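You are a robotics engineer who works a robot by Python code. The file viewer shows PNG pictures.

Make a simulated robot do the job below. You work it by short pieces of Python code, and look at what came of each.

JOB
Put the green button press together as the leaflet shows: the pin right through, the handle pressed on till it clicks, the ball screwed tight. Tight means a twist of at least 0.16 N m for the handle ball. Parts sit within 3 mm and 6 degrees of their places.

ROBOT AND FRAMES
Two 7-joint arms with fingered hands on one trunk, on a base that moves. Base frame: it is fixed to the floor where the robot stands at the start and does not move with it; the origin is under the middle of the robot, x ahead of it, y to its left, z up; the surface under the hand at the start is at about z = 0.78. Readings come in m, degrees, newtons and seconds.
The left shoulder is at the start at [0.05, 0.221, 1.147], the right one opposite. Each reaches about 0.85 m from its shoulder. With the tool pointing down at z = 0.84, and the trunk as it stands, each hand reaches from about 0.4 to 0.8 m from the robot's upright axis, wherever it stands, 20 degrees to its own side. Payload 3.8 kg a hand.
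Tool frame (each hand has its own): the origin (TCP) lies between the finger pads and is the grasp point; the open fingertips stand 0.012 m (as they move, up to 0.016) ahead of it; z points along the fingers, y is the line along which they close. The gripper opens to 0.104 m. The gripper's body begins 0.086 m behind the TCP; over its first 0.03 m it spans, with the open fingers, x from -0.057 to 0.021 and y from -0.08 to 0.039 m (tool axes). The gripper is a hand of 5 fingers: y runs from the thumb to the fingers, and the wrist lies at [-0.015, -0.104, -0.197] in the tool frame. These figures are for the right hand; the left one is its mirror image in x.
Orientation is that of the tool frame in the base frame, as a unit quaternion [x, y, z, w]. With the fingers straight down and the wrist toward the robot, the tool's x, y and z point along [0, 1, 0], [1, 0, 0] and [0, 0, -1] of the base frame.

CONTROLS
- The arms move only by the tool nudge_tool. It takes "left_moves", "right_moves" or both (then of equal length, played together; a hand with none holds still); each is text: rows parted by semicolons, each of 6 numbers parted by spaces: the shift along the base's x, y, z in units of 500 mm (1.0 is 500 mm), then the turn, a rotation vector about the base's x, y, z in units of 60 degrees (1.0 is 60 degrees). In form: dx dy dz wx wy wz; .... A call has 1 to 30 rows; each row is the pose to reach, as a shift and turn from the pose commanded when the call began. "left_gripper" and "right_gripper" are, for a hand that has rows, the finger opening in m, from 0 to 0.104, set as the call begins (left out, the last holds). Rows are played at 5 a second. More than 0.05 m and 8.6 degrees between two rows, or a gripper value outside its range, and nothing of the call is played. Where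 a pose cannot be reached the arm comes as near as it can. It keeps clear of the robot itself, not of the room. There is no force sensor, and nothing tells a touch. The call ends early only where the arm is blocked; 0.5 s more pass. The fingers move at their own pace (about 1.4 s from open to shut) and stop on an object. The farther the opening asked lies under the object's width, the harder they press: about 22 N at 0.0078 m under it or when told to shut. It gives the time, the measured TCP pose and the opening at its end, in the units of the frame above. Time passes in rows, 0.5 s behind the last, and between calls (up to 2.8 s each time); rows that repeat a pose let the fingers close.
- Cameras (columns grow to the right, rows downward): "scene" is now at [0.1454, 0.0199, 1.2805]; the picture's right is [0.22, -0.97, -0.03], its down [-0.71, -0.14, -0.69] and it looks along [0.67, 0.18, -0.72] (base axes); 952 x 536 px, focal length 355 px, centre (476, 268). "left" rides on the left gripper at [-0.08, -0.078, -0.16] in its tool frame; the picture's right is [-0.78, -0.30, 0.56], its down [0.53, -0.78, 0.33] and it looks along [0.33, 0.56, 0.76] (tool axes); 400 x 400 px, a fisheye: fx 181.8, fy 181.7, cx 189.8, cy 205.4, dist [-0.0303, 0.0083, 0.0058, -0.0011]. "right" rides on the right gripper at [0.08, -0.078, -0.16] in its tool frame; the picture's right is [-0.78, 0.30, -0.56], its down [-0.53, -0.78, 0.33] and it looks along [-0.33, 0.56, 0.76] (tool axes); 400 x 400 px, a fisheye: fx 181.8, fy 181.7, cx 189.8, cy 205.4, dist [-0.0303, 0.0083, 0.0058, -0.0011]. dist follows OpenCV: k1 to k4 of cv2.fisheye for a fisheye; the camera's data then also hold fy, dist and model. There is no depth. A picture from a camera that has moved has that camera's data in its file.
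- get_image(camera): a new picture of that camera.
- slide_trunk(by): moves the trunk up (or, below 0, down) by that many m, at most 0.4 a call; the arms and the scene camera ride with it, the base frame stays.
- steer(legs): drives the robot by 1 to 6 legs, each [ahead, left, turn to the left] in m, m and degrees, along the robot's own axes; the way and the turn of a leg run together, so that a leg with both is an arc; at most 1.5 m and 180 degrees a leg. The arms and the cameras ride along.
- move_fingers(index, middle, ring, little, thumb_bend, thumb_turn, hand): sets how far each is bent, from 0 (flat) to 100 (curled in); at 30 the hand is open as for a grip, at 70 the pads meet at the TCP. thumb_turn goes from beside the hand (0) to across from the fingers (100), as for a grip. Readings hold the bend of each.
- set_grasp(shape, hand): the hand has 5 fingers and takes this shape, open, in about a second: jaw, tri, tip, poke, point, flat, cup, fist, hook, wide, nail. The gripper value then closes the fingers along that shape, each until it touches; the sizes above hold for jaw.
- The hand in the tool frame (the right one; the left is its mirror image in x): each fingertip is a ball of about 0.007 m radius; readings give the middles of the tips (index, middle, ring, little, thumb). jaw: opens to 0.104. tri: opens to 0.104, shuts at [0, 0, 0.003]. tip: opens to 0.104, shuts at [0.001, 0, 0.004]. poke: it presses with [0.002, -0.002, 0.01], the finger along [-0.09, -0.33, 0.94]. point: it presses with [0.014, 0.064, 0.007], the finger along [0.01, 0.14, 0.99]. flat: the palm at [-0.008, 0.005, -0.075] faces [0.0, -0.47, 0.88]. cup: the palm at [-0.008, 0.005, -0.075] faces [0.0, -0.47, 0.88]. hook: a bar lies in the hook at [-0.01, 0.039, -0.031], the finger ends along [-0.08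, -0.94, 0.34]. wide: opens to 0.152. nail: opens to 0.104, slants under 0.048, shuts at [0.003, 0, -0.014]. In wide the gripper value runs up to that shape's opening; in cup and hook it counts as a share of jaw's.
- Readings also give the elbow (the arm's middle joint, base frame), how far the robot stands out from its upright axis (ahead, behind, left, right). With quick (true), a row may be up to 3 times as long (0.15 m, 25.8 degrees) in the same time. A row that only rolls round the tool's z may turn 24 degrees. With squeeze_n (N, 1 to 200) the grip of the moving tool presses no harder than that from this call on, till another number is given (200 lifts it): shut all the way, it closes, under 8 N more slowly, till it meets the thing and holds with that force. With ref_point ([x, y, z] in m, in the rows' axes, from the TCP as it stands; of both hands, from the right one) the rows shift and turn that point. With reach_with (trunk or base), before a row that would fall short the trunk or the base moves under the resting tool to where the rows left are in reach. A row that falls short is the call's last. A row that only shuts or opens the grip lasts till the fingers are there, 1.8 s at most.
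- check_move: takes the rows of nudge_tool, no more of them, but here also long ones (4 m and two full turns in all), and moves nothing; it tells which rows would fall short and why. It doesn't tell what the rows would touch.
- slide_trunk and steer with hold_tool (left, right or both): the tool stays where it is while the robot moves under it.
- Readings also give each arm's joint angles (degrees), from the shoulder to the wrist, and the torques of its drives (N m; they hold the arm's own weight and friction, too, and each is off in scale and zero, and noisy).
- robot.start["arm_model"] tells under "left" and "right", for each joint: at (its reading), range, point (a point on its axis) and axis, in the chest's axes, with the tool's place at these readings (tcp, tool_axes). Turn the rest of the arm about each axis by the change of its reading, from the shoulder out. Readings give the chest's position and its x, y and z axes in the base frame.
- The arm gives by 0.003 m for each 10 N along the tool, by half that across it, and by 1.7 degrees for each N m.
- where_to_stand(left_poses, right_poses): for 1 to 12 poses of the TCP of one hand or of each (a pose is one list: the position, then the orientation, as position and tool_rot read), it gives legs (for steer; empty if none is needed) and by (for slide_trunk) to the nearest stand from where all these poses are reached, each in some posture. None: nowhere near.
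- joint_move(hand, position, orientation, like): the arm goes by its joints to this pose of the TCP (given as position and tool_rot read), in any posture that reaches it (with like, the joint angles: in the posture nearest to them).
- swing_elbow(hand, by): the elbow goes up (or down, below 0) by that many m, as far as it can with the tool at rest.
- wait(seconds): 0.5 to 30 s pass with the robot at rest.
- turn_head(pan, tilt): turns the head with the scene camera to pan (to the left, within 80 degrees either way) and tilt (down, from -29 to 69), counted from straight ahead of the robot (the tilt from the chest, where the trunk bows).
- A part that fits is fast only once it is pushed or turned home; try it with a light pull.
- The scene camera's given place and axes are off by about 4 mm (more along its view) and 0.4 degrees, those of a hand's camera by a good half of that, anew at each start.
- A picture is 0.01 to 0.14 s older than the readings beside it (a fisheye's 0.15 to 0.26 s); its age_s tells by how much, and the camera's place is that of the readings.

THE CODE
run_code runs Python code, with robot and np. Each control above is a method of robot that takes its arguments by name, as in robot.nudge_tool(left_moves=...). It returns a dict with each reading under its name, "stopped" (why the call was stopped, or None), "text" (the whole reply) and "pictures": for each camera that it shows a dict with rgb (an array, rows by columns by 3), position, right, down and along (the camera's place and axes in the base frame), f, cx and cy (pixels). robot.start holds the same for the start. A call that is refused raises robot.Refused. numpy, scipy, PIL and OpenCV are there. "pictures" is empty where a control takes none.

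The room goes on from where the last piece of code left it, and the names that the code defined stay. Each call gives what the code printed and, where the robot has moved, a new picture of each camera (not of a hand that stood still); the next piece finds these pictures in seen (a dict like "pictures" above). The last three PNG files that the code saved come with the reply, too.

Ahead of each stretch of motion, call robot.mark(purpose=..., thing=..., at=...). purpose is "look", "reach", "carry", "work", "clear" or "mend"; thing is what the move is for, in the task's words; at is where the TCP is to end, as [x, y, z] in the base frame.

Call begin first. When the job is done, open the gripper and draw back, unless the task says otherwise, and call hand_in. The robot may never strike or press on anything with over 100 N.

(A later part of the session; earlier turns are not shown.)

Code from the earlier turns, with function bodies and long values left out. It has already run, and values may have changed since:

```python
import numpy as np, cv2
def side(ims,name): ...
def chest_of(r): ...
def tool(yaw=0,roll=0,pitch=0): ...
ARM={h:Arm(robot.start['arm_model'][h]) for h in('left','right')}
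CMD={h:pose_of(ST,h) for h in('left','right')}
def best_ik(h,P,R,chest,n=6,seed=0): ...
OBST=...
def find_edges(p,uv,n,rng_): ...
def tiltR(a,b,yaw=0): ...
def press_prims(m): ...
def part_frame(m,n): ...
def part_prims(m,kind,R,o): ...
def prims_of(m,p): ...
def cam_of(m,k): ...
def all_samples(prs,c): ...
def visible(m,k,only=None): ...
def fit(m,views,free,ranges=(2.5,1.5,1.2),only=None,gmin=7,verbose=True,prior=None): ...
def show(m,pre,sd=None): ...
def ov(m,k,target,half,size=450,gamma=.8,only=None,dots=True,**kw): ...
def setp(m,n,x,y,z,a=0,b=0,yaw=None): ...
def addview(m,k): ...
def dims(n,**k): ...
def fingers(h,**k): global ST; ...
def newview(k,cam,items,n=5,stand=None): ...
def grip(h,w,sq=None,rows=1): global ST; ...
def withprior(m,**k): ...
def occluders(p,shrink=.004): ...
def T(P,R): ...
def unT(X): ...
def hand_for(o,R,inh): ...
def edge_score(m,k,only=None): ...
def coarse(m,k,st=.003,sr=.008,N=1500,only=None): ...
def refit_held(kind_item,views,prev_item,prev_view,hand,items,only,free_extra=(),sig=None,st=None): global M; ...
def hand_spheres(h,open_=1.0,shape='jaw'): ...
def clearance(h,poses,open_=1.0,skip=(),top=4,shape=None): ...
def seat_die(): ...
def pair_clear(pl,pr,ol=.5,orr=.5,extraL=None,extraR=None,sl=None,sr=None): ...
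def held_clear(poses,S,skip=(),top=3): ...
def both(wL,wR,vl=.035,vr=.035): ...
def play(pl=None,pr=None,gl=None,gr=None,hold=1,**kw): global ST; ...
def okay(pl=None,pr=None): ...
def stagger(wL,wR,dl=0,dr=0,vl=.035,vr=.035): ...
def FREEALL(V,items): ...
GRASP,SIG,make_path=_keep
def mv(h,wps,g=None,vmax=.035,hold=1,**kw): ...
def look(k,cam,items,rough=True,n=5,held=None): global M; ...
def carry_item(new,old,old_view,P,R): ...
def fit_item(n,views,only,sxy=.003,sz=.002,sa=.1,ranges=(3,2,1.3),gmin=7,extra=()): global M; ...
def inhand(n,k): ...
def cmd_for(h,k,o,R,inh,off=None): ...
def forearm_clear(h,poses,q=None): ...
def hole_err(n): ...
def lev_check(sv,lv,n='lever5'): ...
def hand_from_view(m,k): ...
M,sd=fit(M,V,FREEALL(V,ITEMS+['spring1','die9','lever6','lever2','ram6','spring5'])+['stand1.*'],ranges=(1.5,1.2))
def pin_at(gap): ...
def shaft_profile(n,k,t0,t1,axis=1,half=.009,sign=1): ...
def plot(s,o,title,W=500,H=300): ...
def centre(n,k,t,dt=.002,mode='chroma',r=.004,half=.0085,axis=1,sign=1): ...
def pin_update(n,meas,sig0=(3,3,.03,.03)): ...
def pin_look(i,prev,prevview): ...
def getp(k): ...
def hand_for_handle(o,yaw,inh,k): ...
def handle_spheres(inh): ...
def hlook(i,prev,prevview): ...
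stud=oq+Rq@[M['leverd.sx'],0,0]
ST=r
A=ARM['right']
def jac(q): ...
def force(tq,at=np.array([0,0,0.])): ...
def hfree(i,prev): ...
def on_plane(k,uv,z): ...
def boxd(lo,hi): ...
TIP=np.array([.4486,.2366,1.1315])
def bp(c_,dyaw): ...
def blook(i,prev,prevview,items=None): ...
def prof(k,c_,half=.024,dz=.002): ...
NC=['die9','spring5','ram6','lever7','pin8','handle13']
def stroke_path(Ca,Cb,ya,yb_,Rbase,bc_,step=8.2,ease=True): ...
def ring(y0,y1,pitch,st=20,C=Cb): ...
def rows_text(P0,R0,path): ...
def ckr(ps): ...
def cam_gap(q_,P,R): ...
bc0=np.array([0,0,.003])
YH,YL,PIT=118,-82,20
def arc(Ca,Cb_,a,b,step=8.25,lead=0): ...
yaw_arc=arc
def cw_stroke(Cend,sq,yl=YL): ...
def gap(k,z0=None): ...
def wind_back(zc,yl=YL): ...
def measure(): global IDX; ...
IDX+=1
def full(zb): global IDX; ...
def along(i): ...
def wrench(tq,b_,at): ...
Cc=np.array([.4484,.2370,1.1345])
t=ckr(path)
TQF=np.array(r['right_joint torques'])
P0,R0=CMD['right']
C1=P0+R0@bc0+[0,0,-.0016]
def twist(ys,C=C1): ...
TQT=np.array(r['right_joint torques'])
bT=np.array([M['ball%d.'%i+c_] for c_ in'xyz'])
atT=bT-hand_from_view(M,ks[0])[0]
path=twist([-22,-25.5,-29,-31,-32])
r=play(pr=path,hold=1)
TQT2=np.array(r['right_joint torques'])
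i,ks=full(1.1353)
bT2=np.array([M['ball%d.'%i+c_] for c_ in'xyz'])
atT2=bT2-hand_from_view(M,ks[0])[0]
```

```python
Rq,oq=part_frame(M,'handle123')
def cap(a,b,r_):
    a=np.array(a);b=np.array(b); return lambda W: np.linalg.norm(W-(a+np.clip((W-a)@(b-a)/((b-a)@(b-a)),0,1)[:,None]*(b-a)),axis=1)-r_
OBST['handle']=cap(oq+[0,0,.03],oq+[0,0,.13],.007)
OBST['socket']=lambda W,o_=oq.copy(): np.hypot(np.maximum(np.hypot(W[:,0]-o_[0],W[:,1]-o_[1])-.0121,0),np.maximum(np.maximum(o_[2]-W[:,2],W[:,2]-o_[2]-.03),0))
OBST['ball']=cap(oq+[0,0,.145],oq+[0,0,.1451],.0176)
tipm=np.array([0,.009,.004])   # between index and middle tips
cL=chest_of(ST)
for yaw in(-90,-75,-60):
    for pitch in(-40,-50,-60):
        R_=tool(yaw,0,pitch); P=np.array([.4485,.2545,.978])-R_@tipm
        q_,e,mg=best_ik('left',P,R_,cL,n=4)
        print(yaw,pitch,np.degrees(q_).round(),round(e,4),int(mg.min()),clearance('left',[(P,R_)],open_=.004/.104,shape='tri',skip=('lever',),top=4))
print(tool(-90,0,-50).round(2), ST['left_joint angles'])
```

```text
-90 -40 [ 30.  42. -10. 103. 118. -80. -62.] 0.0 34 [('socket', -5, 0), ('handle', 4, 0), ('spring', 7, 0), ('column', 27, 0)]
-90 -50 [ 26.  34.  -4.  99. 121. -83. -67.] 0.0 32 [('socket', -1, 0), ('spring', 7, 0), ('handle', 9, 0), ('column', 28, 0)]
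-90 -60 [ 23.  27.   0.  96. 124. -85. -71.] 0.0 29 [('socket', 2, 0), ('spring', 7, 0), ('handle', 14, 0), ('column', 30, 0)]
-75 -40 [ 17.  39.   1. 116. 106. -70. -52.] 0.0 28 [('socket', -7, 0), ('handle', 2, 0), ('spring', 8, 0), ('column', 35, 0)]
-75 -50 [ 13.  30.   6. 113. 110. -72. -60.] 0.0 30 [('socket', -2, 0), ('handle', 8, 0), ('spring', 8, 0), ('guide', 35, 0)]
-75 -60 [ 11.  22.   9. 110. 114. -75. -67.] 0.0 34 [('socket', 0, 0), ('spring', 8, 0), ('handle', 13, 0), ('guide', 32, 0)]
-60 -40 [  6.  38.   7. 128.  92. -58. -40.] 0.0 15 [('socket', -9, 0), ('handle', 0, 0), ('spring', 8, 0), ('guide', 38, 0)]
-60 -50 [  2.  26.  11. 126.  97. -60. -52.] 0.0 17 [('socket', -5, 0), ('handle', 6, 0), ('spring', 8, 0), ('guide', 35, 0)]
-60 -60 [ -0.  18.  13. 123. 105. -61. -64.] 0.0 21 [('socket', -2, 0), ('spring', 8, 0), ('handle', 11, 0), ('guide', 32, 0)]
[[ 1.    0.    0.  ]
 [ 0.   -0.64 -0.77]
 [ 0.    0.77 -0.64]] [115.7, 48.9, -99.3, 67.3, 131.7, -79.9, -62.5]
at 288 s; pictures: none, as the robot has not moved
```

```python
RL=tool(-88,0,-62); PLc=np.array([.4485,.2545,.978])-RL@tipm; PLpre=PLc+[0,.014,.001]
P0,R0=CMD['right']
wR=[(P0+[0,0,.048],tool(-28,0,0),.016),(np.array([.435,.17,1.20]),tool(-12,0,0)),(np.array([.41,.07,1.16]),tool(10,0,0))]
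wL=[(np.array([.52,.345,1.025]),tool(-84,0,-28)),(np.array([.455,.300,.990]),tool(-88,0,-56)),(PLpre,RL,.014)]
pl,pr=stagger(wL,wR,dl=0,dr=2); print(len(pl))
print('left',clearance('left',pl,open_=.3,shape='tri',top=5),clearance('left',pl[-4:],open_=.04,shape='tri',top=5),forearm_clear('left',pl))
print('right',clearance('right',pr[2:],open_=.058/.104,shape='tri',top=4),forearm_clear('right',pr))
print('pair',pair_clear(pl,pr,ol=.4,orr=.56))
q_=np.radians(ST['left_joint angles'])
for p in pl: q_,e=ARM['left'].ik(np.array(p[0]),p[1],cL,q_)
print(np.degrees(q_).round(),e,ARM['left'].fk(q_,cL)[2][[3,5]].round(3))
okay(pl=pl,pr=pr)
```

```text
13
left [('socket', 6, 12), ('lever', 10, 12), ('handle', 19, 12), ('spring', 23, 12), ('guide', 33, 12)] [('socket', 15, 3), ('lever', 16, 3), ('spring', 18, 3), ('handle', 26, 3), ('guide', 38, 3)] (np.float64(0.113), 'plate', 12, array([ 33.,  60., -35.,  96., 164., -67., -98.]))
right [('ball', 11, 0), ('handle', 28, 0), ('socket', 117, 0), ('lever', 137, 0)] (np.float64(0.111), 'ball', 1, array([ 137.,   -4.,  -96.,   80.,   95., -103.,  110.]))
pair (101, 0)
[ 33.  60. -35.  96. 164. -67. -98.] 1.226858596956527e-07 [[0.142 0.597 1.006]
 [0.455 0.5   0.973]]
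every row is in reach
at 288 s; pictures: scene
```

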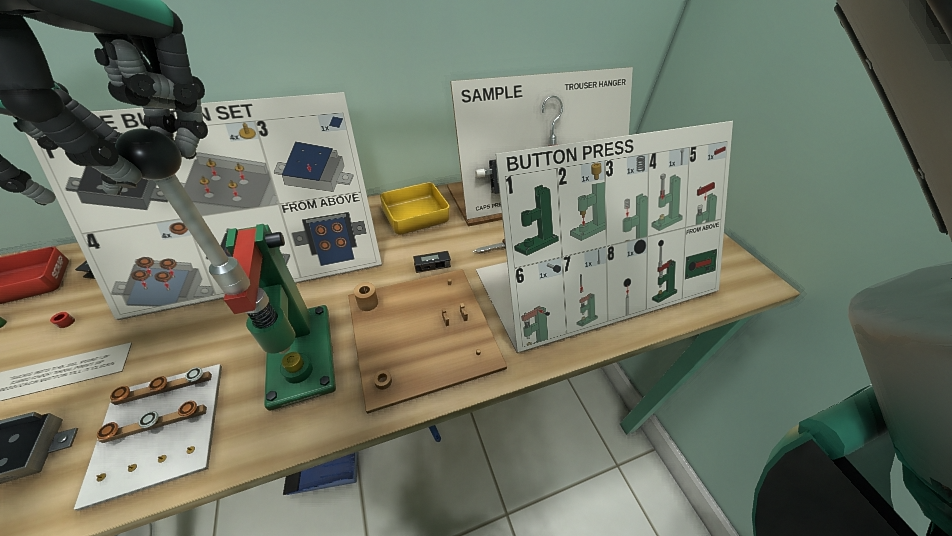

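```python
P0,R0=CMD['right']
pr=[(P0,R0)]*2+make_path(P0,R0,wR)
robot.mark(purpose='clear',thing='ball',at=list(map(float,wR[-1][0])))
r=play(pr=pr,gr=.060,hold=1)
def survey(prevl):
    global IDX,NC
    i=IDX; IDX+=1; ks=['Rf%d'%i,'Sf%d'%i,'Lf%d'%i]; L,H,B='lever%d'%(100+i),'handle%d'%(100+i),'ball%d'%(100+i)
    fixed=['die9','spring5','ram6','pin8']
    setp(M,L,*[M[prevl[0]+'.'+c_] for c_ in'xyzab'],yaw=M[prevl[0]+'.yaw']); setp(M,H,*[M[prevl[1]+'.'+c_] for c_ in'xyzab']); setp(M,B,*[M[prevl[2]+'.'+c_] for c_ in'xyzab'])
    for k,cam in zip(ks,('right','scene','left')): look(k,cam,fixed+[L,H,B],rough=cam!='scene',n=8)
    for it in range(2):
        fit_item(L,ks,('lever',),sxy=.002,sz=.001,sa=.03,gmin=4,ranges=(2.5,1.8,1.2))
        fit_item(H,ks,('socket','rod'),sxy=.002,sz=.001,sa=.02,gmin=2.5,ranges=(2.5,1.8,1.2))
        fit_item(B,ks,('ball',),sxy=.002,sz=.002,sa=1e-4,gmin=4)
        if it==0:
            globals()['M'],_=fit(M,ks,['v_%s.*'%k for k in ks],ranges=(1.8,1.2))
    Rq,oq=part_frame(M,L); print('lever at stud',((oq+Rq@[M['leverd.sx'],0,0])*1000).round(1),'at hole',hole_err(L),'| press axis y %.1f ram y %.1f'%(M['p.y']*1000,M['ram6.y']*1000))
    return (L,H,B),ks
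setp(M,'leverX',M['lever7.x'],.2360,M['lever7.z'],0,-.005,yaw=-.03)
cur,ks=survey(('leverX','handle123','ball23'))
side([ov(M,k,stud+[.02,0,.06],.11,size=480) for k in ks],'a.png')
side([ov(M,k,stud+[.03,0,-.01],.06,size=480) for k in ks],'b.png')
```

```text
right t 292.8 pos [0.4093 0.0705 1.1607] err mm [-0.7  0.5  0.7] rot err [ 0.19 -0.31 -0.34] w 0.0588 q [134.6, 44.0, -85.6, 120.6, 92.8, -87.9, 69.0] chest z 1.146
coarse Rf24 4.231 -> 4.343 [-1.4  2.2  0.4  1.5 -0.6  0.8]
median px: {'Rf24': (667, 0.27)}
Rf24 hand [0.4102 0.0705 1.1605] minus cmd [0.2 0.5 0.5] [ 0.2  -0.2  -0.62]
median px: {'Sf24': (794, 0.21)}
coarse Lf24 4.235 -> 4.448 [ 0.2 -1.9  3.  -2.1 -0.1 -0.5]
median px: {'Lf24': (643, 0.29)}
Lf24 hand [0.58   0.3726 1.0515] minus cmd [ 0.8 -0.6  1.5] [-0.12  0.18  0.05]
median px: {'Rf24': (64, 0.16), 'Sf24': (62, 0.19), 'Lf24': (47, 0.18)}
lever124 x=487.5(0.2) y=236.1(0.2) z=989.8(0.3) a=0.0(0.8) b=-1.0(0.3) yaw=-2.6(0.3)
median px: {'Rf24': (85, 0.2), 'Sf24': (97, 0.16), 'Lf24': (93, 0.17)}
handle124 x=449.0(0.2) y=237.9(0.2) z=989.7(0.2) a=0.0(0.1) b=-0.2(0.2)
median px: {'Rf24': (35, 0.21), 'Sf24': (36, 0.32), 'Lf24': (36, 0.09)}
ball124 x=448.5(0.2) y=237.8(0.2) z=1135.3(0.1) a=0.0(0.0) b=0.0(0.0)
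median px: {'Rf24': (664, 0.24), 'Sf24': (788, 0.2), 'Lf24': (639, 0.27)}
median px: {'Rf24': (64, 0.2), 'Sf24': (62, 0.19), 'Lf24': (47, 0.19)}
lever124 x=487.4(0.2) y=236.1(0.2) z=989.9(0.3) a=0.1(0.8) b=-1.1(0.3) yaw=-2.6(0.3)
median px: {'Rf24': (85, 0.2), 'Sf24': (92, 0.16), 'Lf24': (88, 0.21)}
handle124 x=449.0(0.3) y=238.0(0.2) z=989.5(0.3) a=0.1(0.2) b=-0.3(0.2)
median px: {'Rf24': (34, 0.17), 'Sf24': (36, 0.31), 'Lf24': (36, 0.08)}
ball124 x=448.4(0.2) y=237.9(0.2) z=1135.2(0.1) a=0.0(0.0) b=0.0(0.0)
lever at stud [448.6 237.9 989.1] at hole [-0.29 -0.58  1.02] | press axis y 234.6 ram y 234.4
at 293 s; pictures: scene, right, a.png, b.png
```

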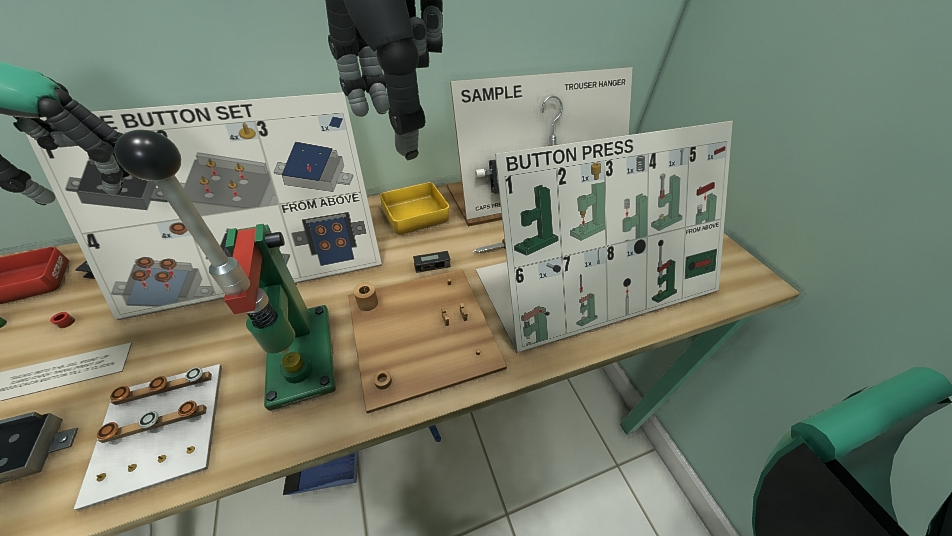

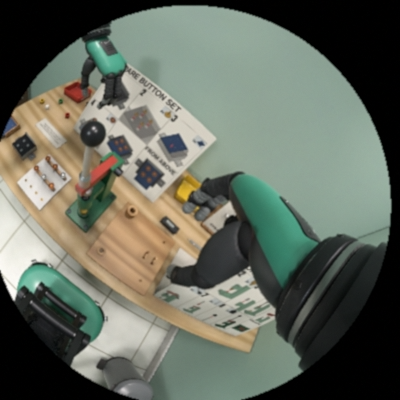

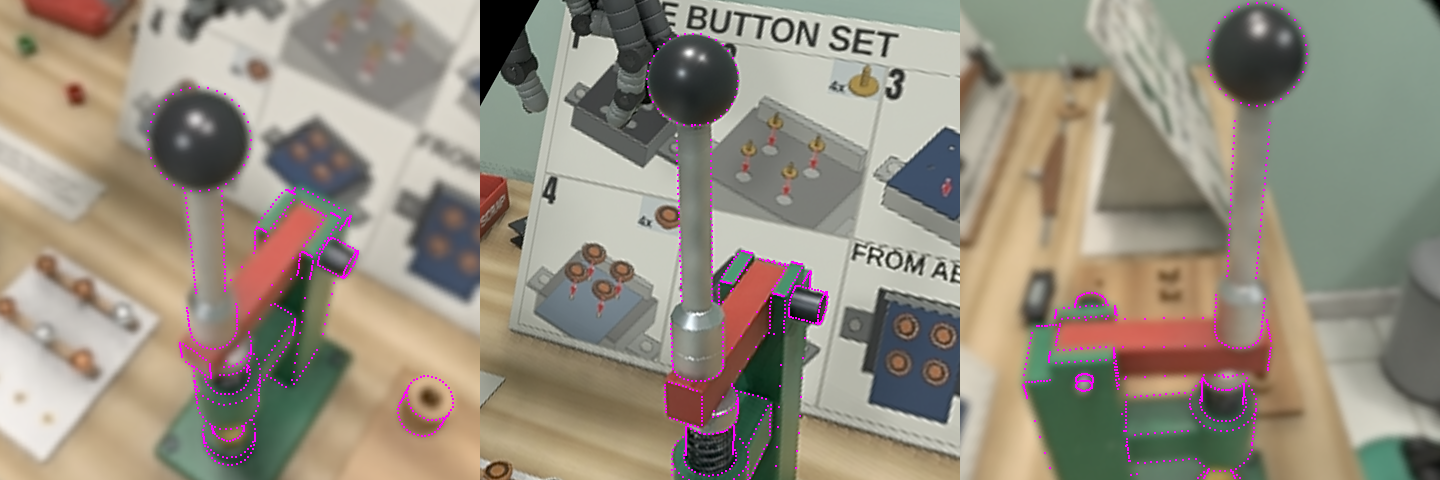

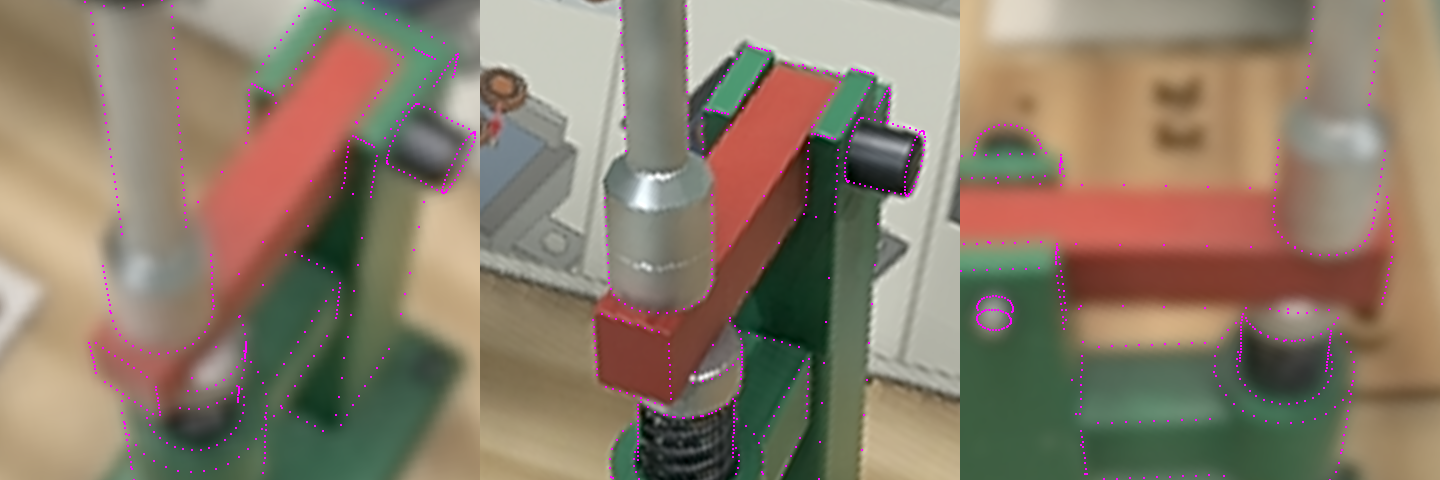

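```python
pl=make_path(*CMD['left'],wL)
if okay(pl=pl):
    robot.mark(purpose='reach',thing='lever',at=list(map(float,PLc)))
    r=play(pl=pl,gl=.005,hold=2)
    print(r['left_fingertips'],r['left_elbow'])
    cur2,ks=survey(cur)
    Ph,Rh=hand_from_view(M,ks[2]); tips=Ph+np.array(r['left_fingertips'])[[0,1,4]]@Rh.T; print('tips',(tips*1000).round(1))
    side([ov(M,k,stud+[.0,.01,-.005],.06,size=480,gamma=.7) for k in ks],'b.png')
    side([ov(M,ks[2],stud+[0,0,.05],.12,size=600,gamma=.7,dots=False),ov(M,ks[2],TIP,.035,size=600,gamma=.7,dots=False)],'a.png')
```

```text
every row is in reach
left t 295.9 pos [0.4483 0.2755 0.9737] err mm [ 0.1 -0.8  0.8] rot err [0.09 0.28 0.24] w 0.005 q [33.3, 60.3, -34.3, 96.0, 163.8, -67.0, -96.9] chest z 1.144
[[-0.0079, 0.0091, 0.0036], [0.0091, 0.0095, 0.0043], [0.0247, -0.0067, -0.0554], [0.0364, -0.0072, -0.062], [0.0002, -0.011, 0.003]] [0.1402, 0.5958, 1.0041]
coarse Rf25 4.378 -> 4.418 [-1.9  0.9 -1.4  0.5  0.3  1. ]
median px: {'Rf25': (656, 0.22)}
Rf25 hand [0.4095 0.0703 1.1603] minus cmd [-0.5  0.3  0.3] [ 0.21 -0.28 -0.65]
median px: {'Sf25': (780, 0.19)}
coarse Lf25 3.684 -> 4.056 [-0.2  2.3  2.  -1.   1.9  0.3]
median px: {'Lf25': (472, 0.28)}
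Lf25 hand [0.4491 0.2765 0.9738] minus cmd [0.9 0.2 0.8] [-0.04  0.22  0.05]
median px: {'Rf25': (59, 0.21), 'Sf25': (62, 0.13), 'Lf25': (37, 0.03)}
lever125 x=487.2(0.2) y=235.9(0.2) z=990.4(0.2) a=-0.2(0.8) b=-1.4(0.2) yaw=-2.9(0.3)
median px: {'Rf25': (86, 0.18), 'Sf25': (92, 0.12), 'Lf25': (52, 0.13)}
handle125 x=448.5(0.3) y=237.9(0.2) z=989.7(0.4) a=0.1(0.1) b=-0.2(0.2)
median px: {'Rf25': (35, 0.27), 'Sf25': (36, 0.24), 'Lf25': (31, 0.12)}
ball125 x=448.5(0.2) y=237.9(0.2) z=1135.0(0.2) a=0.0(0.0) b=0.0(0.0)
median px: {'Rf25': (652, 0.22), 'Sf25': (776, 0.19), 'Lf25': (467, 0.22)}
median px: {'Rf25': (59, 0.21), 'Sf25': (62, 0.13), 'Lf25': (37, 0.04)}
lever125 x=487.0(0.2) y=235.8(0.2) z=990.5(0.2) a=-0.3(0.8) b=-1.4(0.2) yaw=-2.9(0.3)
median px: {'Rf25': (86, 0.17), 'Sf25': (92, 0.12), 'Lf25': (52, 0.14)}
handle125 x=448.4(0.3) y=237.9(0.2) z=989.8(0.4) a=0.1(0.1) b=-0.2(0.2)
median px: {'Rf25': (34, 0.23), 'Sf25': (36, 0.21), 'Lf25': (31, 0.1)}
ball125 x=448.4(0.2) y=237.9(0.2) z=1135.1(0.2) a=0.0(0.0) b=0.0(0.0)
lever at stud [448.3 237.8 989.5] at hole [-0.63 -1.12  1.88] | press axis y 234.6 ram y 234.4
tips [[441.4 268.7 980.2]
 [458.4 268.5 980.2]
 [449.1 278.9 962.7]]
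at 296 s; pictures: scene, left, b.png, a.png
```

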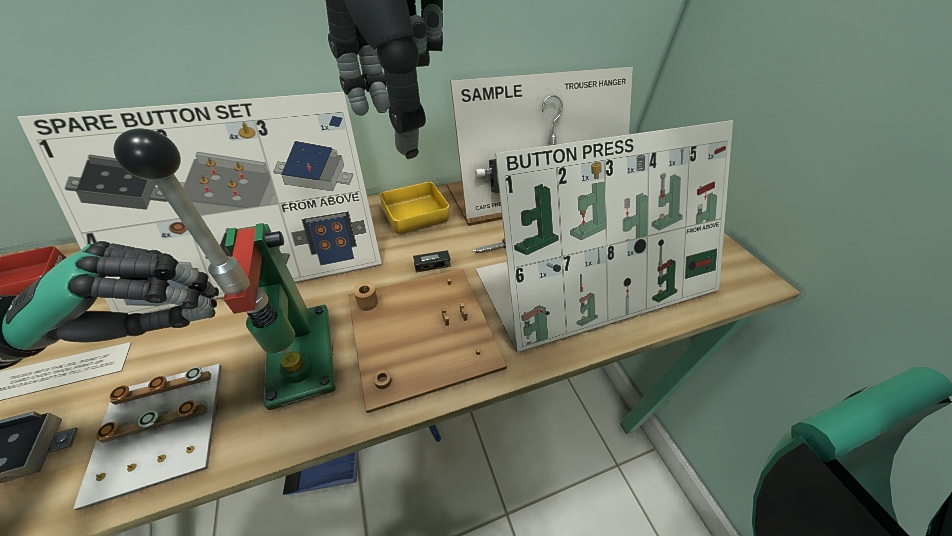

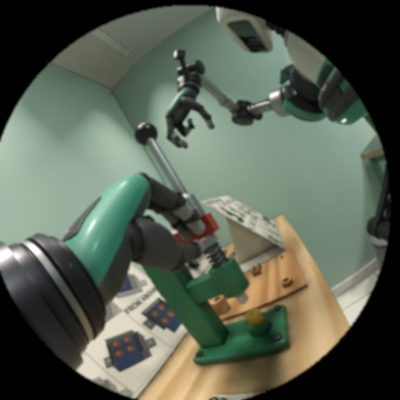

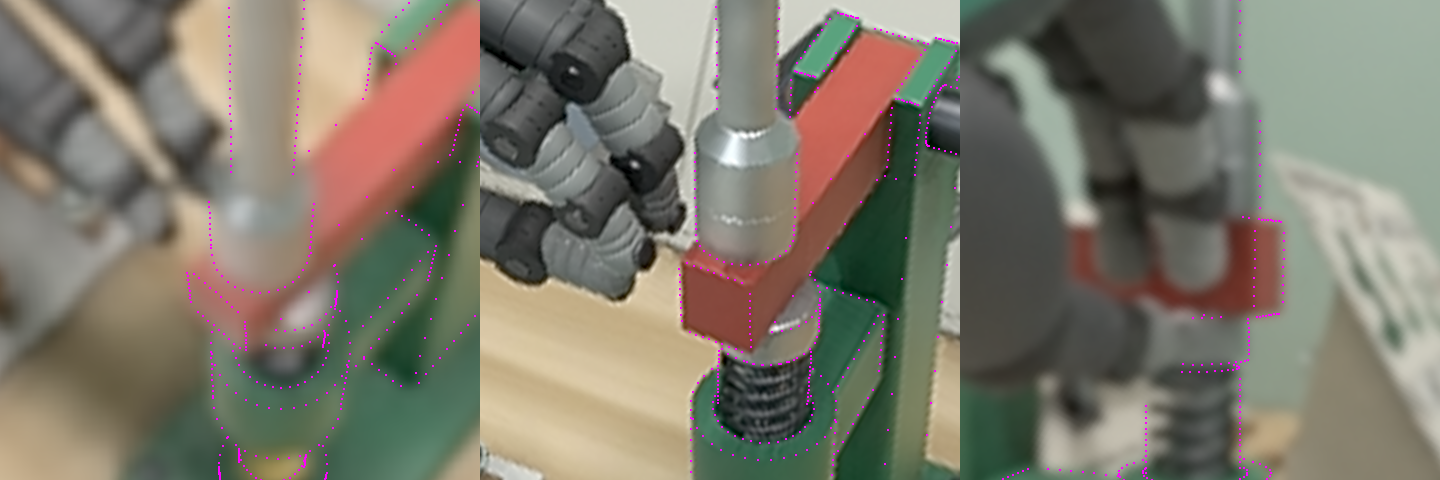

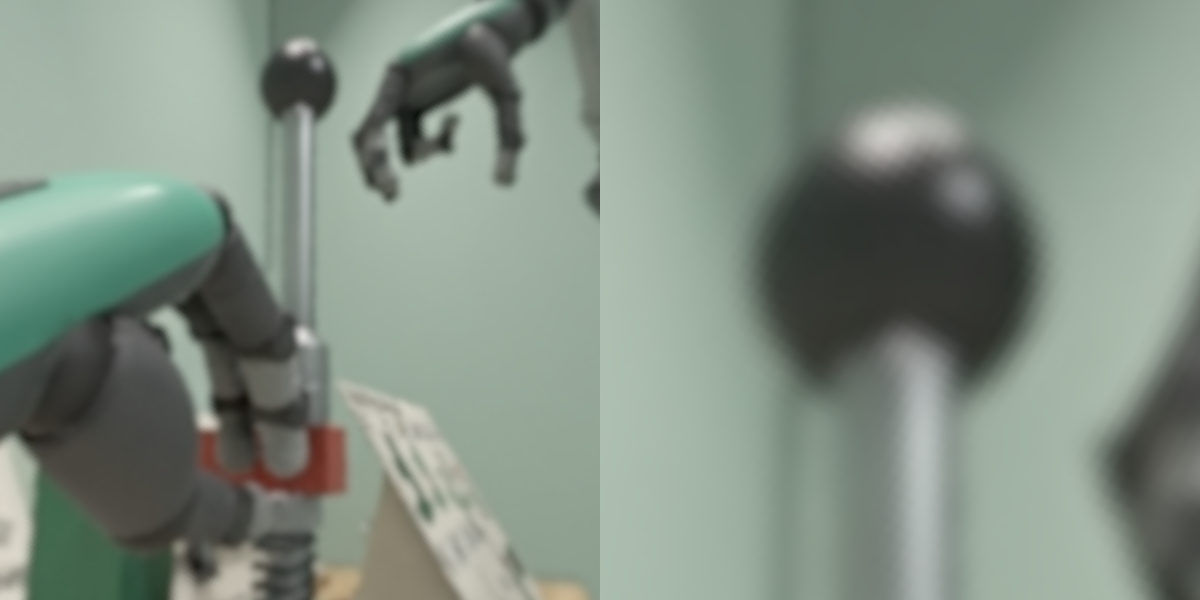

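```python
P0,R0=CMD['left']
pl=[(P0+[0,-s,-.003*min(1,s/.009)],R0) for s in(.003,.007,.0105,.013,.0145,.0158,.0168,.0175)]
robot.mark(purpose='work',thing='lever (square it in the fork)',at=list(map(float,pl[-1][0])))
r=play(pl=pl,hold=2)
print(r['left_fingertips'],r['left_joint torques'])
for n_,dy in zip(cur2,(-.0013,-.0025,-.0025)): M[n_+'.y']+=dy
M[cur2[0]+'.yaw']=-.015
cur3,ks=survey(cur2)
side([ov(M,k,stud+[.0,.01,-.005],.06,size=480,gamma=.7) for k in ks],'b.png')
side([ov(M,k,stud+[.02,0,.06],.11,size=480) for k in ks],'a.png')
```

```text
left t 298.0 pos [0.4489 0.2593 0.9701] err mm [0.7 0.5 0.2] rot err [0.09 0.22 0.14] w 0.0046 q [25.6, 50.0, -21.3, 97.1, 150.0, -68.2, -88.0] chest z 1.1465
[[-0.0079, 0.0091, 0.0036], [0.0091, 0.0095, 0.0043], [0.0247, -0.0067, -0.0554], [0.0364, -0.0072, -0.062], [0.0002, -0.011, 0.003]] [12.65, 7.89, 5.87, 2.75, 1.14, 0.18, -0.08]
coarse Rf26 4.18 -> 4.241 [ 1.2 -2.   0.4 -0.3 -1.2 -1.5]
median px: {'Rf26': (669, 0.37)}
Rf26 hand [0.4086 0.0715 1.1605] minus cmd [-1.4  1.5  0.5] [ 0.09 -0.35 -0.69]
median px: {'Sf26': (707, 0.27)}
coarse Lf26 3.287 -> 3.912 [ 0.5  1.7 -3.3 -0.1  2.7 -0. ]
median px: {'Lf26': (432, 0.38)}
Lf26 hand [0.4479 0.2588 0.9705] minus cmd [-0.4  0.1  0.6] [ 0.26 -0.    0.12]
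median px: {'Rf26': (64, 0.33), 'Sf26': (65, 0.17), 'Lf26': (37, 0.06)}
lever126 x=486.4(0.2) y=233.3(0.2) z=990.8(0.2) a=-0.2(0.8) b=-1.7(0.2) yaw=1.2(0.3)
median px: {'Rf26': (83, 0.26), 'Sf26': (87, 0.38), 'Lf26': (52, 0.27)}
handle126 x=449.0(0.4) y=233.0(0.3) z=988.9(0.5) a=-0.7(0.2) b=0.1(0.3)
median px: {'Rf26': (36, 0.27), 'Sf26': (36, 0.16), 'Lf26': (31, 0.29)}
ball126 x=446.8(0.2) y=231.7(0.2) z=1135.5(0.2) a=0.0(0.0) b=0.0(0.0)
median px: {'Rf26': (661, 0.25), 'Sf26': (755, 0.24), 'Lf26': (467, 0.33)}
median px: {'Rf26': (65, 0.32), 'Sf26': (63, 0.12), 'Lf26': (37, 0.09)}
lever126 x=486.5(0.2) y=233.2(0.2) z=990.7(0.2) a=0.2(0.7) b=-1.6(0.2) yaw=1.7(0.2)
median px: {'Rf26': (75, 0.32), 'Sf26': (83, 0.18), 'Lf26': (60, 0.47)}
handle126 x=448.5(0.4) y=232.8(0.2) z=988.8(0.5) a=-0.2(0.2) b=0.8(0.3)
median px: {'Rf26': (36, 0.13), 'Sf26': (36, 0.17), 'Lf26': (29, 0.19)}
ball126 x=446.9(0.2) y=231.8(0.1) z=1135.4(0.2) a=0.0(0.0) b=0.0(0.0)
lever at stud [447.7 232.  989.6] at hole [-1.13 -0.42  2.29] | press axis y 234.6 ram y 234.4
at 298 s; pictures: scene, left, b.png, a.png
```

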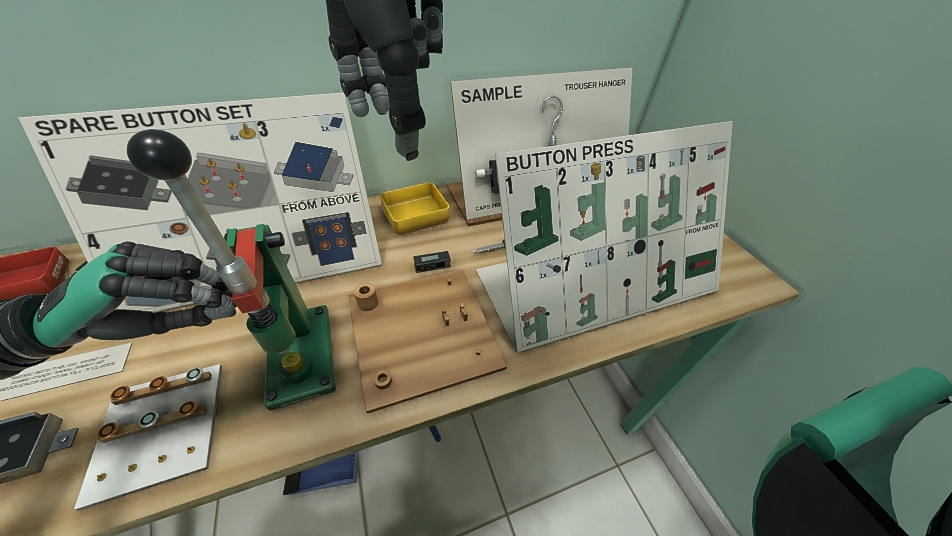

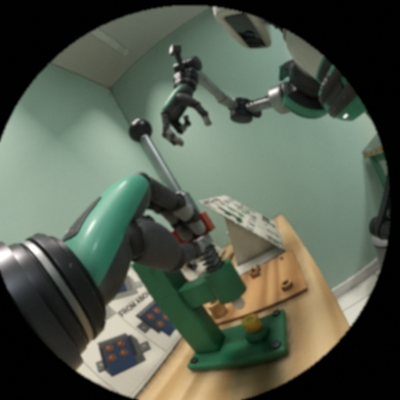

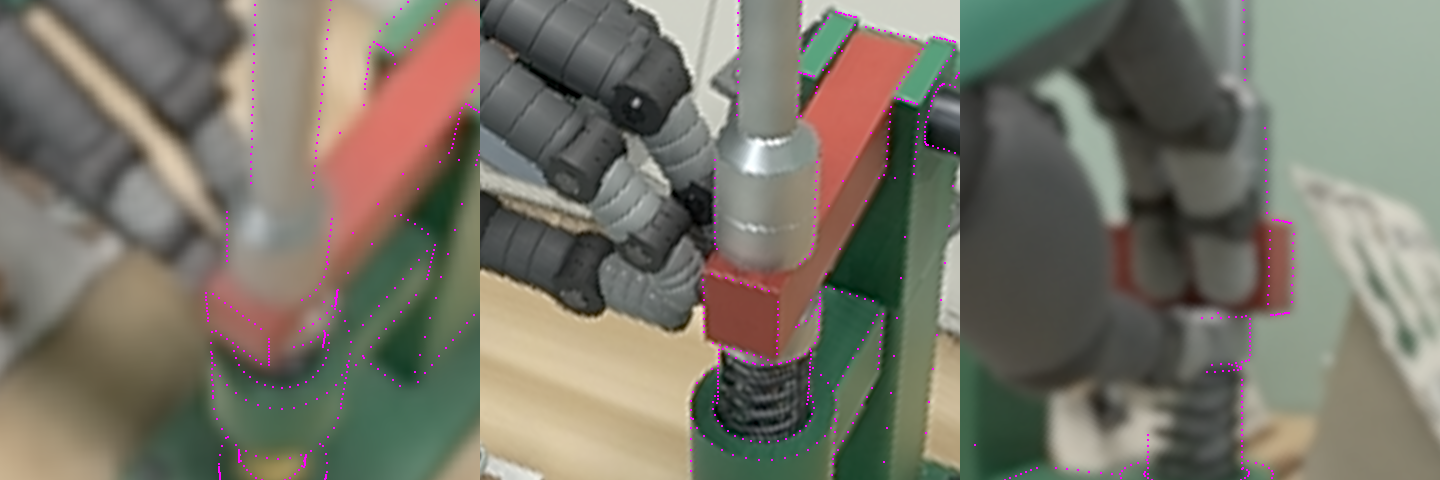

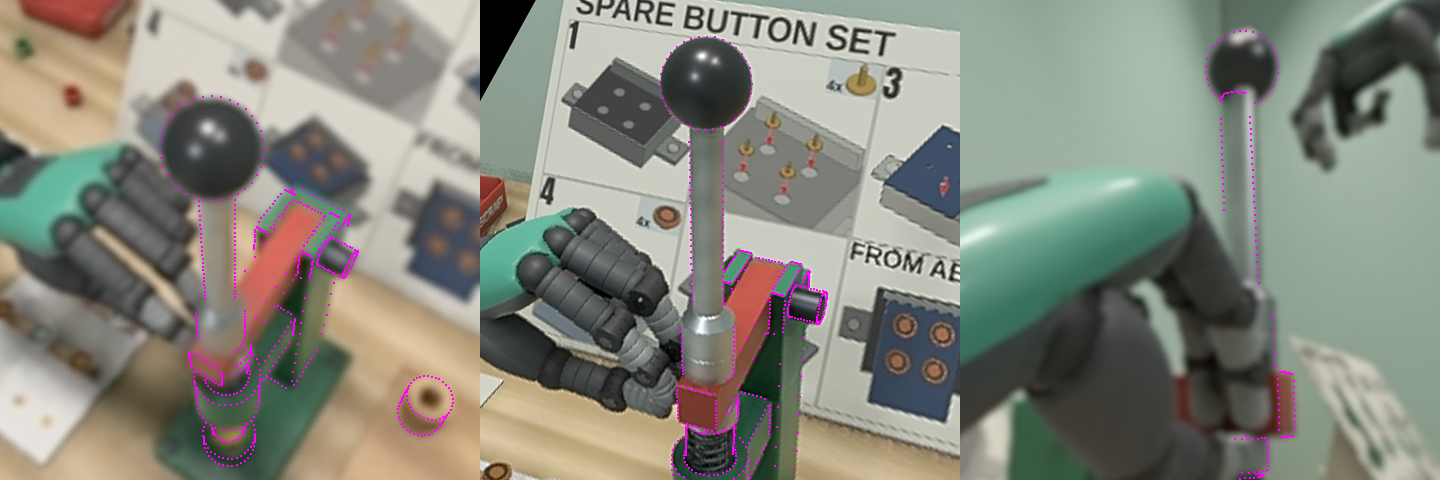

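```python
P0,R0=CMD['left']
wL2=[(P0+[0,.018,.001],R0,.009),(np.array([.445,.335,.995]),tool(-84,0,-52)),(np.array([.44,.40,1.02]),tool(-75,0,-35))]
pl=make_path(P0,R0,wL2)
print(clearance('left',pl[2:],open_=.3,shape='tri'),forearm_clear('left',pl))
if okay(pl=pl):
    robot.mark(purpose='clear',thing='lever',at=list(map(float,wL2[-1][0])))
    r=play(pl=pl,hold=2)
    L_,H_,B_=cur3; setp(M,H_,.4475,.2320,.9896,0,-.003); setp(M,L_,.4865,.2332,.9899,0,-.012,yaw=.03)
    cur4,ks=survey(cur3)
    side([ov(M,k,stud+[.03,0,-.005],.06,size=480,gamma=.7) for k in ks],'b.png')
    side([ov(M,k,stud+[.02,0,.06],.11,size=480) for k in ks],'a.png')
```

```text
[('socket', 11, 0), ('lever', 15, 0), ('handle', 24, 0), ('spring', 24, 0)] (np.float64(0.11), 'plate', 0, array([ 26.,  50., -21.,  97., 150., -69., -88.]))
every row is in reach
left t 300.3 pos [0.4404 0.3999 1.0188] err mm [ 0.4 -0.1 -1.2] rot err [ 0.01 -0.1   0.34] w 0.0052 q [9.5, 70.0, 10.0, 104.6, 137.4, -71.2, -66.5] chest z 1.1449
coarse Rf27 4.525 -> 4.532 [-1.7 -0.2  0.2  0.1  0.6 -0.3]
median px: {'Rf27': (675, 0.21)}
Rf27 hand [0.4088 0.0705 1.1599] minus cmd [-1.2  0.5 -0.1] [ 0.17 -0.34 -0.63]
median px: {'Sf27': (783, 0.2)}
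coarse Lf27 4.197 -> 4.202 [-1.6  0.6 -0.3  0.6  0.5  0.4]
median px: {'Lf27': (566, 0.32)}
Lf27 hand [0.4397 0.3988 1.0216] minus cmd [-0.3 -1.2  1.6] [-0.03 -0.14  0.08]
median px: {'Rf27': (63, 0.26), 'Sf27': (62, 0.23), 'Lf27': (42, 0.23)}
lever127 x=487.0(0.3) y=233.3(0.2) z=990.0(0.3) a=-0.2(0.8) b=-1.4(0.3) yaw=1.6(0.3)
median px: {'Rf27': (87, 0.22), 'Sf27': (91, 0.17), 'Lf27': (86, 0.14)}
handle127 x=448.3(0.3) y=232.5(0.2) z=989.8(0.3) a=0.4(0.2) b=-0.7(0.2)
median px: {'Rf27': (36, 0.07), 'Sf27': (36, 0.13), 'Lf27': (31, 0.2)}
ball127 x=447.0(0.2) y=231.9(0.2) z=1135.3(0.2) a=0.0(0.0) b=0.0(0.0)
median px: {'Rf27': (680, 0.21), 'Sf27': (780, 0.19), 'Lf27': (548, 0.29)}
median px: {'Rf27': (63, 0.27), 'Sf27': (62, 0.21), 'Lf27': (43, 0.2)}
lever127 x=487.1(0.3) y=233.2(0.2) z=990.1(0.3) a=-0.2(0.8) b=-1.5(0.3) yaw=1.6(0.3)
median px: {'Rf27': (87, 0.21), 'Sf27': (91, 0.18), 'Lf27': (87, 0.15)}
handle127 x=448.4(0.3) y=232.5(0.2) z=989.9(0.3) a=0.4(0.2) b=-0.7(0.2)
median px: {'Rf27': (36, 0.07), 'Sf27': (36, 0.13), 'Lf27': (31, 0.12)}
ball127 x=447.0(0.2) y=231.9(0.2) z=1135.3(0.2) a=0.0(0.0) b=0.0(0.0)
lever at stud [448.3 232.2 989.1] at hole [-0.57 -0.49  1.55] | press axis y 234.6 ram y 234.4
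at 300 s; pictures: scene, left, b.png, a.png
```

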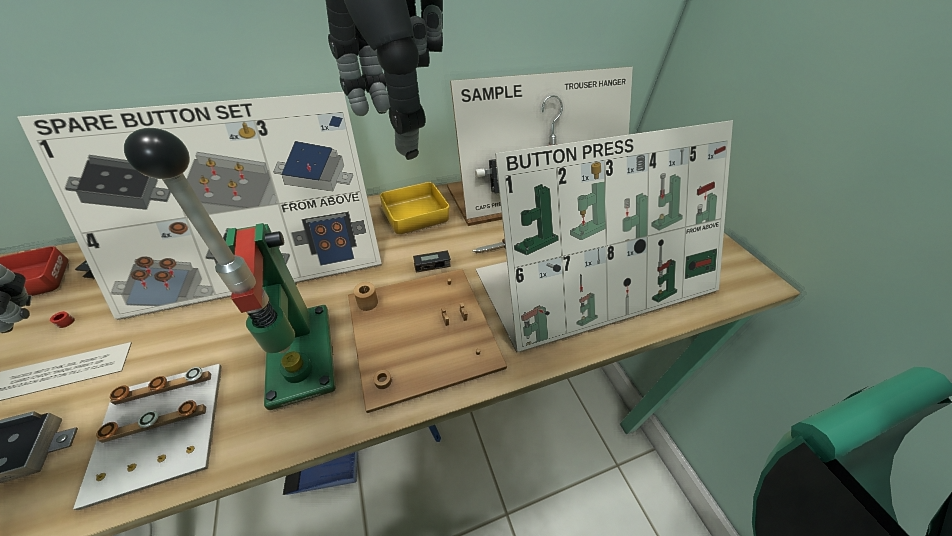

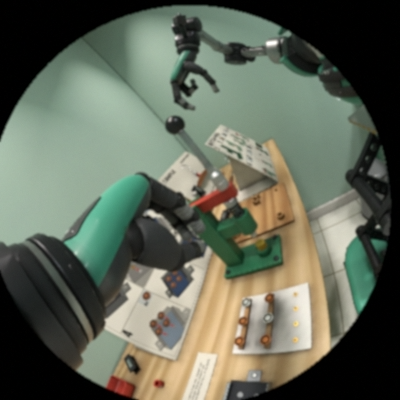

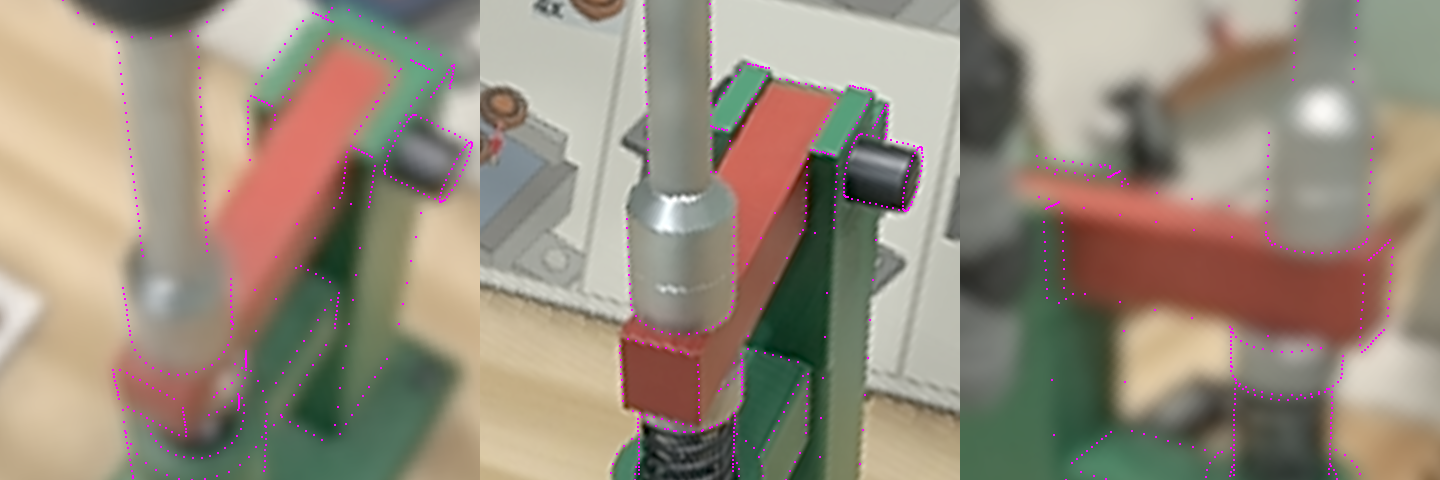

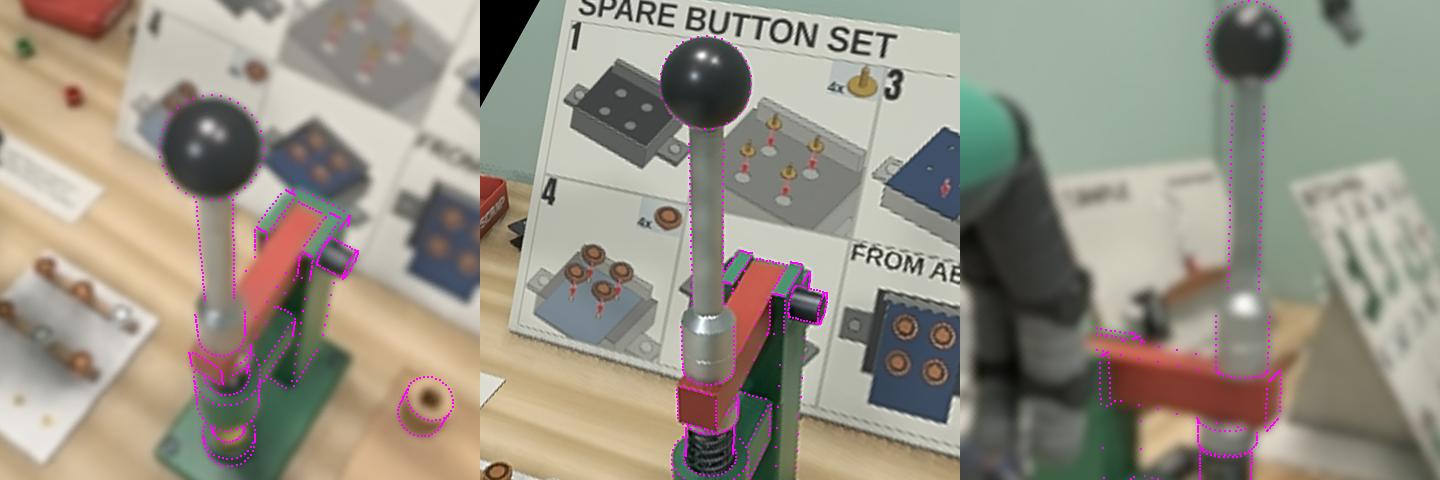

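```python
Ph,Rh=hand_from_view(M,'Lf26'); tp=Ph+np.array([[-0.0079,0.0091,0.0036],[0.0091,0.0095,0.0043]])@Rh.T; print((tp*1000).round(1))
pts=[t+np.array([0,np.cos(a_),np.sin(a_)])*.007 for t in tp for a_ in np.linspace(0,2*np.pi,24)]
side([ov(M,'Sf26',[.445,.248,.982],.025,size=700,gamma=.7,dots=False,pts=pts),ov(M,'Sf25',[.445,.262,.982],.025,size=700,gamma=.7,dots=False)],'a.png')
```

```text
[[440.2 251.4 976.9]
 [457.3 251.3 976.9]]
at 300 s; pictures: a.png
```

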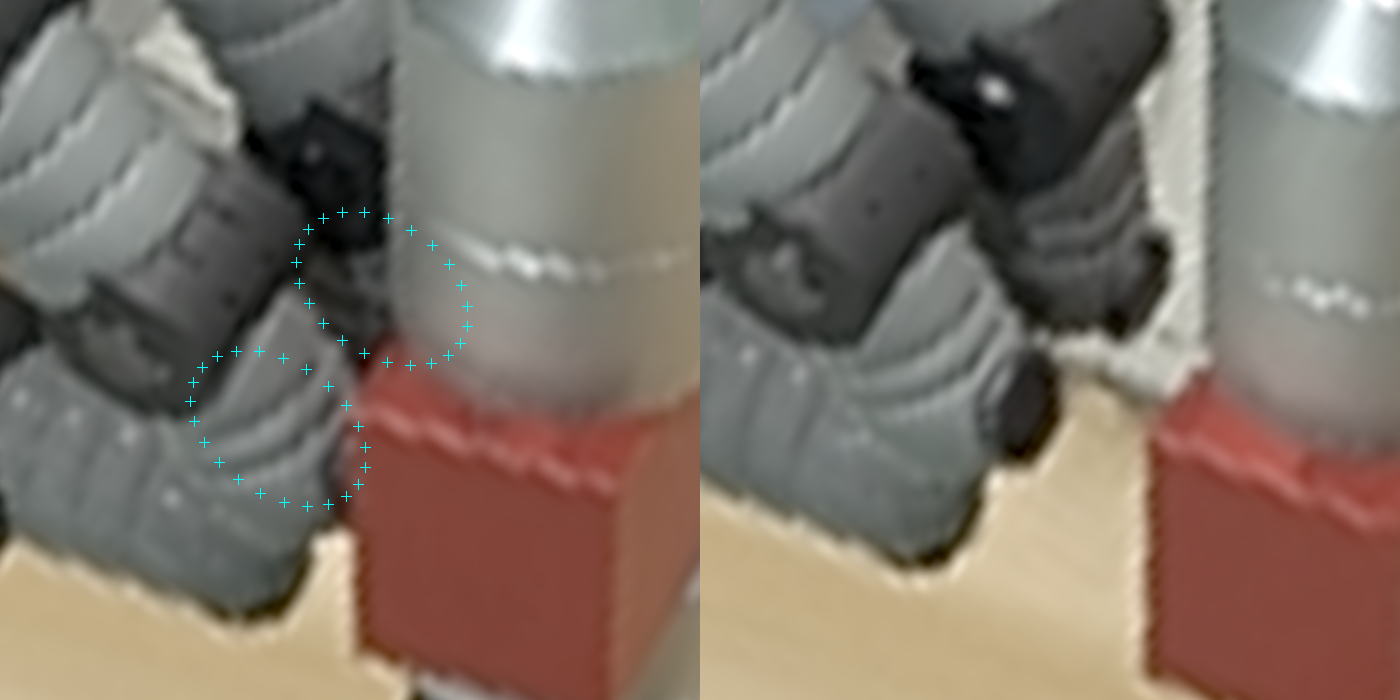

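```python
Rq,oq=part_frame(M,cur4[1])
OBST['handle']=cap(oq+[0,0,.03],oq+[-.001,0,.13],.007)
OBST['socket']=lambda W,o_=oq.copy(): np.hypot(np.maximum(np.hypot(W[:,0]-o_[0],W[:,1]-o_[1])-.0121,0),np.maximum(np.maximum(o_[2]-W[:,2],W[:,2]-o_[2]-.03),0))
OBST['ball']=cap([.447,.232,1.1353],[.447,.232,1.1354],.0176)
OBST['pinhead']=cap([.5288,.2,.978],[.5288,.21,.978],.009)
RR_=tool(88,0,-62); PRc=np.array([.4485,.2150,.977])-RR_@tipm; PRpre=PRc+[0,-.009,0]
wR2=[(np.array([.425,.11,1.07]),tool(55,0,-28)),(np.array([.444,.165,.990]),tool(84,0,-57)),(PRpre,RR_,.012)]
pr=make_path(*CMD['right'],wR2,wmax=7.6); print(len(pr))
print(clearance('right',pr[:-5],open_=.4,shape='tri',top=4),clearance('right',pr[-5:]+[(PRc,RR_)],open_=.04,shape='tri',top=7),forearm_clear('right',pr))
cR=chest_of(ST); q_=np.radians(ST['right_joint angles'])
for j,p in enumerate(pr):
    q_,e=A.ik(np.array(p[0]),p[1],cR,q_)
    if j%3==0 or j==len(pr)-1: print(np.degrees(q_).round(),round(e,4),A.fk(q_,cR)[2][[3,5]].round(2).tolist(),int(cam_gap(q_,*p)*1000))
print(ckr(pr+[(PRc,RR_)]))
```

```text
18
[('socket', 33, 12), ('handle', 39, 12), ('lever', 43, 12), ('leaf', 47, 12)] [('lever', 2, 5), ('socket', 3, 5), ('spring', 7, 5), ('handle', 16, 5), ('leaf', 23, 2), ('guide', 31, 5), ('pinhead', 31, 5)] (np.float64(0.02), 'leaf', 15, array([ 43.,  38., -48., 103., 142., -40., -86.]))
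[133.  46. -85. 123.  91. -85.  67.] 0.0 [[0.24, -0.28, 1.27], [0.31, 0.03, 1.35]] 105
[125.  58. -86. 134.  81. -64.  55.] 0.0 [[0.21, -0.32, 1.22], [0.3, -0.01, 1.28]] 105
[114.  66. -90. 137.  74. -39.  37.] 0.0 [[0.2, -0.35, 1.18], [0.32, -0.04, 1.21]] 105
[ 94.  67. -89. 131.  99. -13. -11.] 0.0 [[0.2, -0.35, 1.13], [0.37, -0.07, 1.12]] 105
[ 47.  49. -50. 113. 139. -32. -75.] 0.0 [[0.2, -0.3, 0.99], [0.43, -0.06, 1.02]] 103
[ 43.  38. -48. 103. 142. -40. -86.] 0.0 [[0.21, -0.25, 0.95], [0.45, -0.03, 0.98]] 99
[ 43.  36. -48. 101. 143. -42. -88.] 0.0 [[0.21, -0.24, 0.94], [0.46, -0.03, 0.97]] 98
every row is in reach
at 300 s; pictures: scene
```

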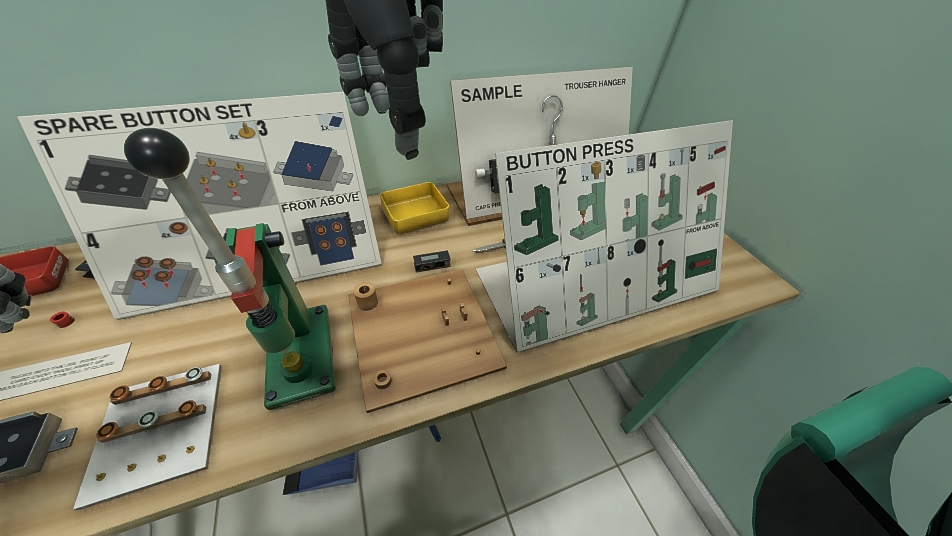

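```python
tipi=np.array([.0088,.0092,.004])
for yaw,roll in((10,30),(10,40),(0,35)):
    RR_=tool(yaw,roll,0); PRc=np.array([.446,.2247-.007,.977])-RR_@tipi; PRpre=PRc+[0,-.009,0]
    wR2=[(np.array([.428,.14,1.04]),tool(yaw,roll*.7,0)),(PRpre,RR_,.016)]
    pr=make_path(*CMD['right'],wR2,wmax=7.6)
    q_=np.radians(ST['right_joint angles'])
    for p in pr: q_,e=A.ik(np.array(p[0]),p[1],cR,q_)
    print(yaw,roll,len(pr),np.degrees(q_).round(),clearance('right',pr[:-4],open_=.4,shape='tri',top=2),clearance('right',[(PRc+[0,-.0024,0],RR_)],open_=.04,shape='tri',top=5),forearm_clear('right',pr)[:2])
    print('   ',ckr(pr+[(PRc,RR_)]))
```

```text
10 30 12 [106.  39. -97. 125.  57. -53.  99.] [('socket', 26, 7), ('lever', 29, 7)] [('lever', 2, 0), ('socket', 3, 0), ('spring', 7, 0), ('handle', 24, 0), ('column', 34, 0)] (np.float64(0.093), 'ball')
    every row is in reach
10 40 12 [100.  45. -96. 126.  52. -44. 102.] [('socket', 25, 7), ('lever', 29, 7)] [('lever', 2, 0), ('socket', 4, 0), ('spring', 7, 0), ('handle', 27, 0), ('column', 34, 0)] (np.float64(0.115), 'ball')
    every row is in reach
0 35 12 [105.  39. -98. 129.  47. -58. 117.] [('socket', 30, 7), ('lever', 33, 7)] [('lever', 2, 0), ('socket', 5, 0), ('spring', 7, 0), ('handle', 27, 0), ('guide', 38, 0)] (np.float64(0.102), 'ball')
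    every row is in reach
at 300 s; pictures: scene
```

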